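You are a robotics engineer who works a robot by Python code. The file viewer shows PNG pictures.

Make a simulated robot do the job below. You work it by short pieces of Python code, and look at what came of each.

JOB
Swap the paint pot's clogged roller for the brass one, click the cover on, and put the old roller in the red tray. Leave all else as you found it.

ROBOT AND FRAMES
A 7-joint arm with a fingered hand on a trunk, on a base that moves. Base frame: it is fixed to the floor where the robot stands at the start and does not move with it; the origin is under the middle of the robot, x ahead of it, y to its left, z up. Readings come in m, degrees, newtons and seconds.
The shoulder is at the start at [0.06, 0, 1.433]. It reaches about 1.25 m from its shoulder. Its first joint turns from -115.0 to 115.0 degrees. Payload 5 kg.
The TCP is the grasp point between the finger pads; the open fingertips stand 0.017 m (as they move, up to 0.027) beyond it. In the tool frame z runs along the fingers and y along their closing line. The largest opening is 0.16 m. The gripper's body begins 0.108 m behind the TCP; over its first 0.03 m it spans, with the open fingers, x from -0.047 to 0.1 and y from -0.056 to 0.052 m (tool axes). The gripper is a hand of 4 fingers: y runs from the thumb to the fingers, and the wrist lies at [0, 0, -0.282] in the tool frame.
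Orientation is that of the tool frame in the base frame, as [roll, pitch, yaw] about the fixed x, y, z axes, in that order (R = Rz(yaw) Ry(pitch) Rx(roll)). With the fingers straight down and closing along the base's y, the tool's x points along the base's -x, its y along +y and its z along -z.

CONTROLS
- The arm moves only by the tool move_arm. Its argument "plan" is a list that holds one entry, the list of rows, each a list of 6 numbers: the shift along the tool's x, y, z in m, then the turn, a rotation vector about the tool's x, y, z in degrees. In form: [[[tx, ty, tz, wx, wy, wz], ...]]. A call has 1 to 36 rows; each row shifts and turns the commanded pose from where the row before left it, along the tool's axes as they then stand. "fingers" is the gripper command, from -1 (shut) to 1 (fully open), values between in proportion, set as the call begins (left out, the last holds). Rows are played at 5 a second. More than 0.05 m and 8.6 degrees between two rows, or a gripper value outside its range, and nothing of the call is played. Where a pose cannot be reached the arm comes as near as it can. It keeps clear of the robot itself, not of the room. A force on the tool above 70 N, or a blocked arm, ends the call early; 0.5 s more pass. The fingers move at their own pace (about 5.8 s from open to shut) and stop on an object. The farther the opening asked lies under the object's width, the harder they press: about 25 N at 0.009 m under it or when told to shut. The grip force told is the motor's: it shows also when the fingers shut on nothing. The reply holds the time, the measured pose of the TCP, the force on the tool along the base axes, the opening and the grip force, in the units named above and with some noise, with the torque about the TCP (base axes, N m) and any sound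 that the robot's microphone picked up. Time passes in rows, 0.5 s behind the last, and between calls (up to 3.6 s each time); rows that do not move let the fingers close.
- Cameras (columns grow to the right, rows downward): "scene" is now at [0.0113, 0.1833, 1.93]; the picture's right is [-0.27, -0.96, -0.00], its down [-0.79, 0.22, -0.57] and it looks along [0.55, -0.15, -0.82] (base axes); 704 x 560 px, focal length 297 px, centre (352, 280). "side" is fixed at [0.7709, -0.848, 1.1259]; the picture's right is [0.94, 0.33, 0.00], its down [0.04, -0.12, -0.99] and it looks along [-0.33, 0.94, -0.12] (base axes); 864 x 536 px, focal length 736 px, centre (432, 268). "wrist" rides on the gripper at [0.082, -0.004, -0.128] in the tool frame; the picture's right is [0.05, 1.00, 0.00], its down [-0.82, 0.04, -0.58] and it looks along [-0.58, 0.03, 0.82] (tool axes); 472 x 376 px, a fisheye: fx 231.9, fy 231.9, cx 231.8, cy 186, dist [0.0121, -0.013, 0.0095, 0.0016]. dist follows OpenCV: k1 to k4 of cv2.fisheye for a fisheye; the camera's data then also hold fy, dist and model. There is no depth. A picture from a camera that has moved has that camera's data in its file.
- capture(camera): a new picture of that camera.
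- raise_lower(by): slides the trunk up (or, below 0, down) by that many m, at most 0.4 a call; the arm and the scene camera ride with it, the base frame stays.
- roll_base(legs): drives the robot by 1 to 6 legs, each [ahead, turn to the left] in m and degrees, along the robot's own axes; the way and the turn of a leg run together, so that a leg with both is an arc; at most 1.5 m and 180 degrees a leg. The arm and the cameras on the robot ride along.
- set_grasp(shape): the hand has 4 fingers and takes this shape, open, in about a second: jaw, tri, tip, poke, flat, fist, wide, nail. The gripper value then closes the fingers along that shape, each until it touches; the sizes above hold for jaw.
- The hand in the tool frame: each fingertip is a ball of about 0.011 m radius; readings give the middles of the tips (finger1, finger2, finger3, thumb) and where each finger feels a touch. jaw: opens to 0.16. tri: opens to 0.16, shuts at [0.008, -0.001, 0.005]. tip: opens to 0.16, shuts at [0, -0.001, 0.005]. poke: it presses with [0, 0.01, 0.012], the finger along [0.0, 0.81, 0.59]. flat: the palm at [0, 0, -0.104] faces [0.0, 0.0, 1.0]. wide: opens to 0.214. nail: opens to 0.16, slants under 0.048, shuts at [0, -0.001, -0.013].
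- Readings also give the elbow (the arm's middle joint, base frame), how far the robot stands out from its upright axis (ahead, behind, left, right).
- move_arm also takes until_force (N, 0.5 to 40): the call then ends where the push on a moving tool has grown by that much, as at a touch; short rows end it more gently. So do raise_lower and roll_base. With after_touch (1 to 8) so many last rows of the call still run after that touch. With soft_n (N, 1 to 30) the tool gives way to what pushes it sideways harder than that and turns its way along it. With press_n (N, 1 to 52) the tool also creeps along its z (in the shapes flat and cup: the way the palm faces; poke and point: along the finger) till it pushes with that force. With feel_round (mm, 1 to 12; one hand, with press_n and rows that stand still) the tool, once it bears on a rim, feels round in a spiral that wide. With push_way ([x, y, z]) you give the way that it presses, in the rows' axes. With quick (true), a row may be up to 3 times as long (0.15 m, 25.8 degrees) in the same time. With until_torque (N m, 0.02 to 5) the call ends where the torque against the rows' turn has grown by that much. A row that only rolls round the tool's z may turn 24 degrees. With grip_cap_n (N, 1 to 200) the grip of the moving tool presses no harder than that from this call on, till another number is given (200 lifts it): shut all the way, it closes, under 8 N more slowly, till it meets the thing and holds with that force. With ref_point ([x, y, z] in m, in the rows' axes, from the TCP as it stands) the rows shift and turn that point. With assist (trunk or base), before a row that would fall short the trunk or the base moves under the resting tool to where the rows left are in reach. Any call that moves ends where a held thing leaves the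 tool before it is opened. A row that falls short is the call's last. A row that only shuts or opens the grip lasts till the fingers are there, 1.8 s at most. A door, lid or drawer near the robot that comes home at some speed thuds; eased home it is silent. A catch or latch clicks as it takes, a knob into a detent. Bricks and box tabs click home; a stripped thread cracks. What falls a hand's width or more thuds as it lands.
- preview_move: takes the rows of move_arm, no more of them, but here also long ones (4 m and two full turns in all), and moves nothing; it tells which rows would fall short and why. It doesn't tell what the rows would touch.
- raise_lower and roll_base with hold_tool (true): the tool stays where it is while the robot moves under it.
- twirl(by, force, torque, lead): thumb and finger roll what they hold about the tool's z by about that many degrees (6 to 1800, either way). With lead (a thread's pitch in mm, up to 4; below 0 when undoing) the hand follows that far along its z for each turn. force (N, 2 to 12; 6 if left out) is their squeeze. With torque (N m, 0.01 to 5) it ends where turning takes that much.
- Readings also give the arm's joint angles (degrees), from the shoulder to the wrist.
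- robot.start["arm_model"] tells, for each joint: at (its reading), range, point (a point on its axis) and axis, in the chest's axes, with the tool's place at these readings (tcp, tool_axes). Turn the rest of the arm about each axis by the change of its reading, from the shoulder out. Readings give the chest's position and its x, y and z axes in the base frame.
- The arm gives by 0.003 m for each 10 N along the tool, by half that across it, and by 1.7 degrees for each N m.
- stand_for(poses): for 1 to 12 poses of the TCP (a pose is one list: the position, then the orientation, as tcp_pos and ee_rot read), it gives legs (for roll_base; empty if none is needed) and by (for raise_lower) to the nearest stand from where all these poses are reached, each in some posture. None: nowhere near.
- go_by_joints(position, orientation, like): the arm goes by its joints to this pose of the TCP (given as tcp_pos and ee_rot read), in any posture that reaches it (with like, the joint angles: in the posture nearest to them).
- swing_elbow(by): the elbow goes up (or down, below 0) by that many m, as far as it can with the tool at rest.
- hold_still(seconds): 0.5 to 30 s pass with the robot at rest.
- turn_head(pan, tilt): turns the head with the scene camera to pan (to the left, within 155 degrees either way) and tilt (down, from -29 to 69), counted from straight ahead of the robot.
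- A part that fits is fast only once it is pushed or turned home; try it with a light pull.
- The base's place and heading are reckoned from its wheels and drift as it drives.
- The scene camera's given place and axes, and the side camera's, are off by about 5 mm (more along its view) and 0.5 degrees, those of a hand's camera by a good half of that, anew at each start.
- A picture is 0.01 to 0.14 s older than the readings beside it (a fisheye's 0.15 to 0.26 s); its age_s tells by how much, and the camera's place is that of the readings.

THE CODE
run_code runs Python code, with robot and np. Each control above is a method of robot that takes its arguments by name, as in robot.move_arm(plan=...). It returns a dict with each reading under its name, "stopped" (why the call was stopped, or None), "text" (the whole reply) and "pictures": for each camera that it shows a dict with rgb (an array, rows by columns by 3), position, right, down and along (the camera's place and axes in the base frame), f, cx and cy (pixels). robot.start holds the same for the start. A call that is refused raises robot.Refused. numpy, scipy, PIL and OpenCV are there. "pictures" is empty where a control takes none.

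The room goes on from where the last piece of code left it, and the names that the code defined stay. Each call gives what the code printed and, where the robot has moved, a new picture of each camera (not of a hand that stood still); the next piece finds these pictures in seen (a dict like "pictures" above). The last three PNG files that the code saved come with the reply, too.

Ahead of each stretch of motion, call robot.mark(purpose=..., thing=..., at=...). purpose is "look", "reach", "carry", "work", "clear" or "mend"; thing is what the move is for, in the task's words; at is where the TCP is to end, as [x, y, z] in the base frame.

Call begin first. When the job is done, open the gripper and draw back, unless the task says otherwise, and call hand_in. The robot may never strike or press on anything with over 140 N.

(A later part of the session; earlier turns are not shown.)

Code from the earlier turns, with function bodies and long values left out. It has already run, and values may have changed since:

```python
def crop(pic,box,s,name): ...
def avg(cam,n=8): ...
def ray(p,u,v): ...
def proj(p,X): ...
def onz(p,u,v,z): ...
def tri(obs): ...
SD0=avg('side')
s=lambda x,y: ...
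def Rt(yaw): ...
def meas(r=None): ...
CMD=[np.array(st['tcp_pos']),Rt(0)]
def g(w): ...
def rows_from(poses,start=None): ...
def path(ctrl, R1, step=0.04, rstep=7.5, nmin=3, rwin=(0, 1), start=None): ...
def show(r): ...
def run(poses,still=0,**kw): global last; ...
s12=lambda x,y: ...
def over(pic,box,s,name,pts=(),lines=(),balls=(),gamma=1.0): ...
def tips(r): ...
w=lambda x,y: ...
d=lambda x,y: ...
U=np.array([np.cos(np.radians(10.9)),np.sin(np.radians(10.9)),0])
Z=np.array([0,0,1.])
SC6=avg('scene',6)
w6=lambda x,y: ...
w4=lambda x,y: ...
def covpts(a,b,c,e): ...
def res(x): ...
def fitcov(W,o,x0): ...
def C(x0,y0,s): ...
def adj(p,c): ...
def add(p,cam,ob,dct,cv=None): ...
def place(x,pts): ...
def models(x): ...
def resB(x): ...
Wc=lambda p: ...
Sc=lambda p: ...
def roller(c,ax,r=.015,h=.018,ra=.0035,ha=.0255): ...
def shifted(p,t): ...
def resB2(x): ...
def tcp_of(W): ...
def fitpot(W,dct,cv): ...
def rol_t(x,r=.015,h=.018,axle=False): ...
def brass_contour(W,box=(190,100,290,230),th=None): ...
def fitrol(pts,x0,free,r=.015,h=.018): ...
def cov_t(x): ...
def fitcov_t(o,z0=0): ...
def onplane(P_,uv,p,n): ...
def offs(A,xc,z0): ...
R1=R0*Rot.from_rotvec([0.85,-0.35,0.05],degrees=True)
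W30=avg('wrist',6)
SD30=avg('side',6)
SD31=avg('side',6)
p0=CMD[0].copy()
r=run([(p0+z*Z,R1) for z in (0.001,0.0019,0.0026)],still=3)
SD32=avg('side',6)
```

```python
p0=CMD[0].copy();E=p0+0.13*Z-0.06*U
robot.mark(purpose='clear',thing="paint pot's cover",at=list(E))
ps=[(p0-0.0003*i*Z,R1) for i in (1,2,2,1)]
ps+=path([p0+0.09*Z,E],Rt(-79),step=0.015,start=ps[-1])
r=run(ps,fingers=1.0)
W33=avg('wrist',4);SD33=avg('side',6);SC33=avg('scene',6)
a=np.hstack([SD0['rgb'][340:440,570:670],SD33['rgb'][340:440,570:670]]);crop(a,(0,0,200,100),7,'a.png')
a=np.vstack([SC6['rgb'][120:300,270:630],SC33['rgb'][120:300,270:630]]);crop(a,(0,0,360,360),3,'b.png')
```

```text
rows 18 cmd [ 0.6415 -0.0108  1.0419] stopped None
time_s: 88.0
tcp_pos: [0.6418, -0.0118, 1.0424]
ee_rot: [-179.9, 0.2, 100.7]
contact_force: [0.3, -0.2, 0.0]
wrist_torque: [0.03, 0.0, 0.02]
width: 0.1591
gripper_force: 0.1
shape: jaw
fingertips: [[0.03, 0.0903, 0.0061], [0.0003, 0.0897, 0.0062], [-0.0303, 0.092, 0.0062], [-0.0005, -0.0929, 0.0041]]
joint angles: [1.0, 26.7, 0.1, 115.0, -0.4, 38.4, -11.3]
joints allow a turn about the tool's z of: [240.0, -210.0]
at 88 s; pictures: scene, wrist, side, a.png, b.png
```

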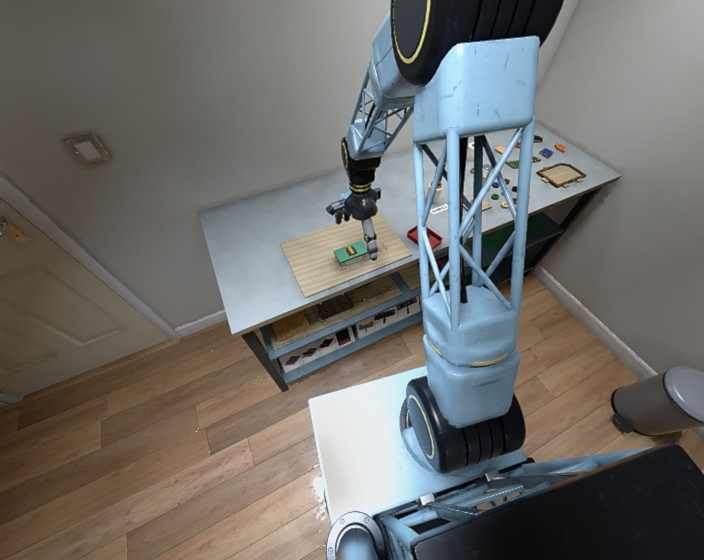

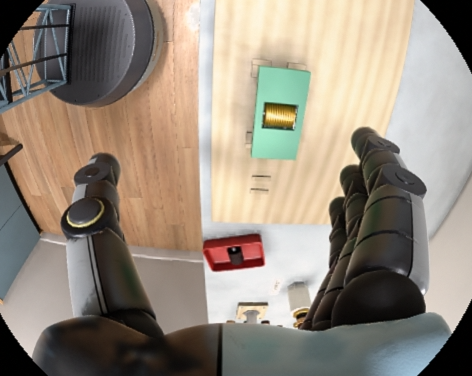

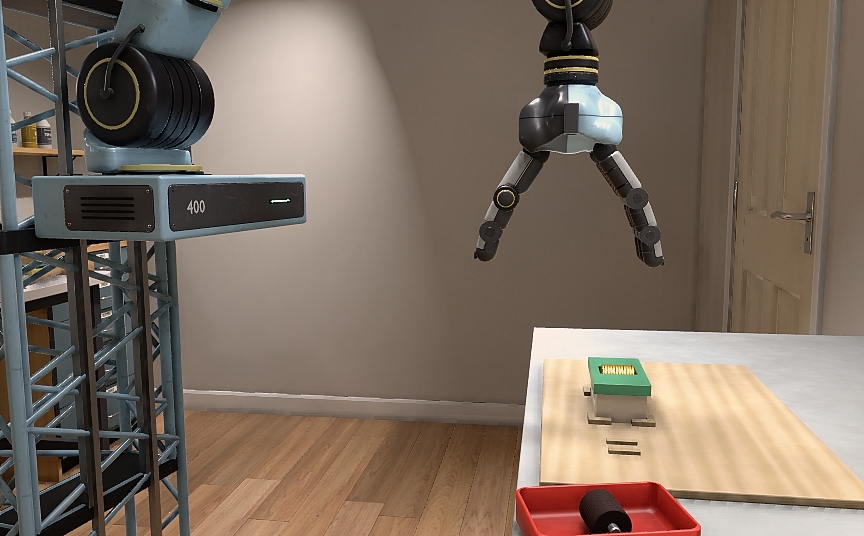

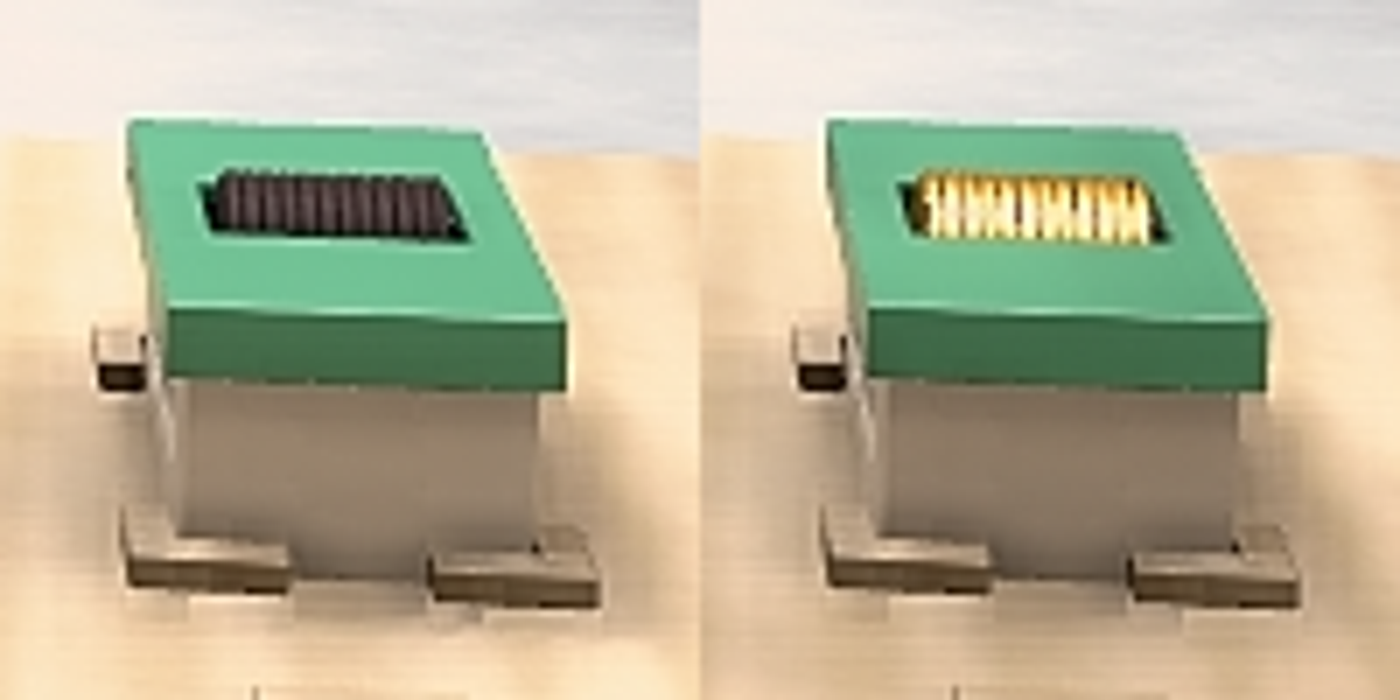

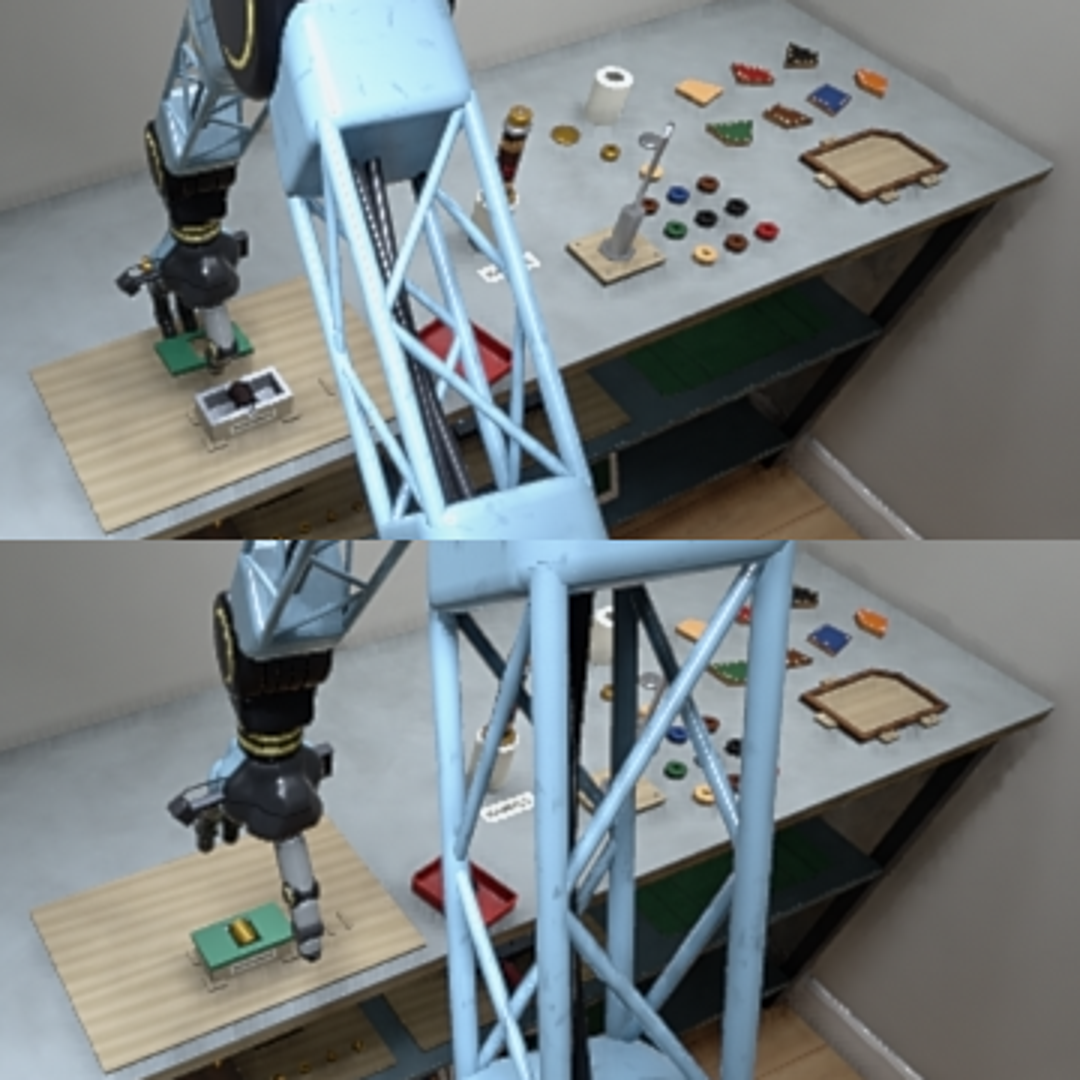

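Request:
hand_in()

```text
Handed in.
```

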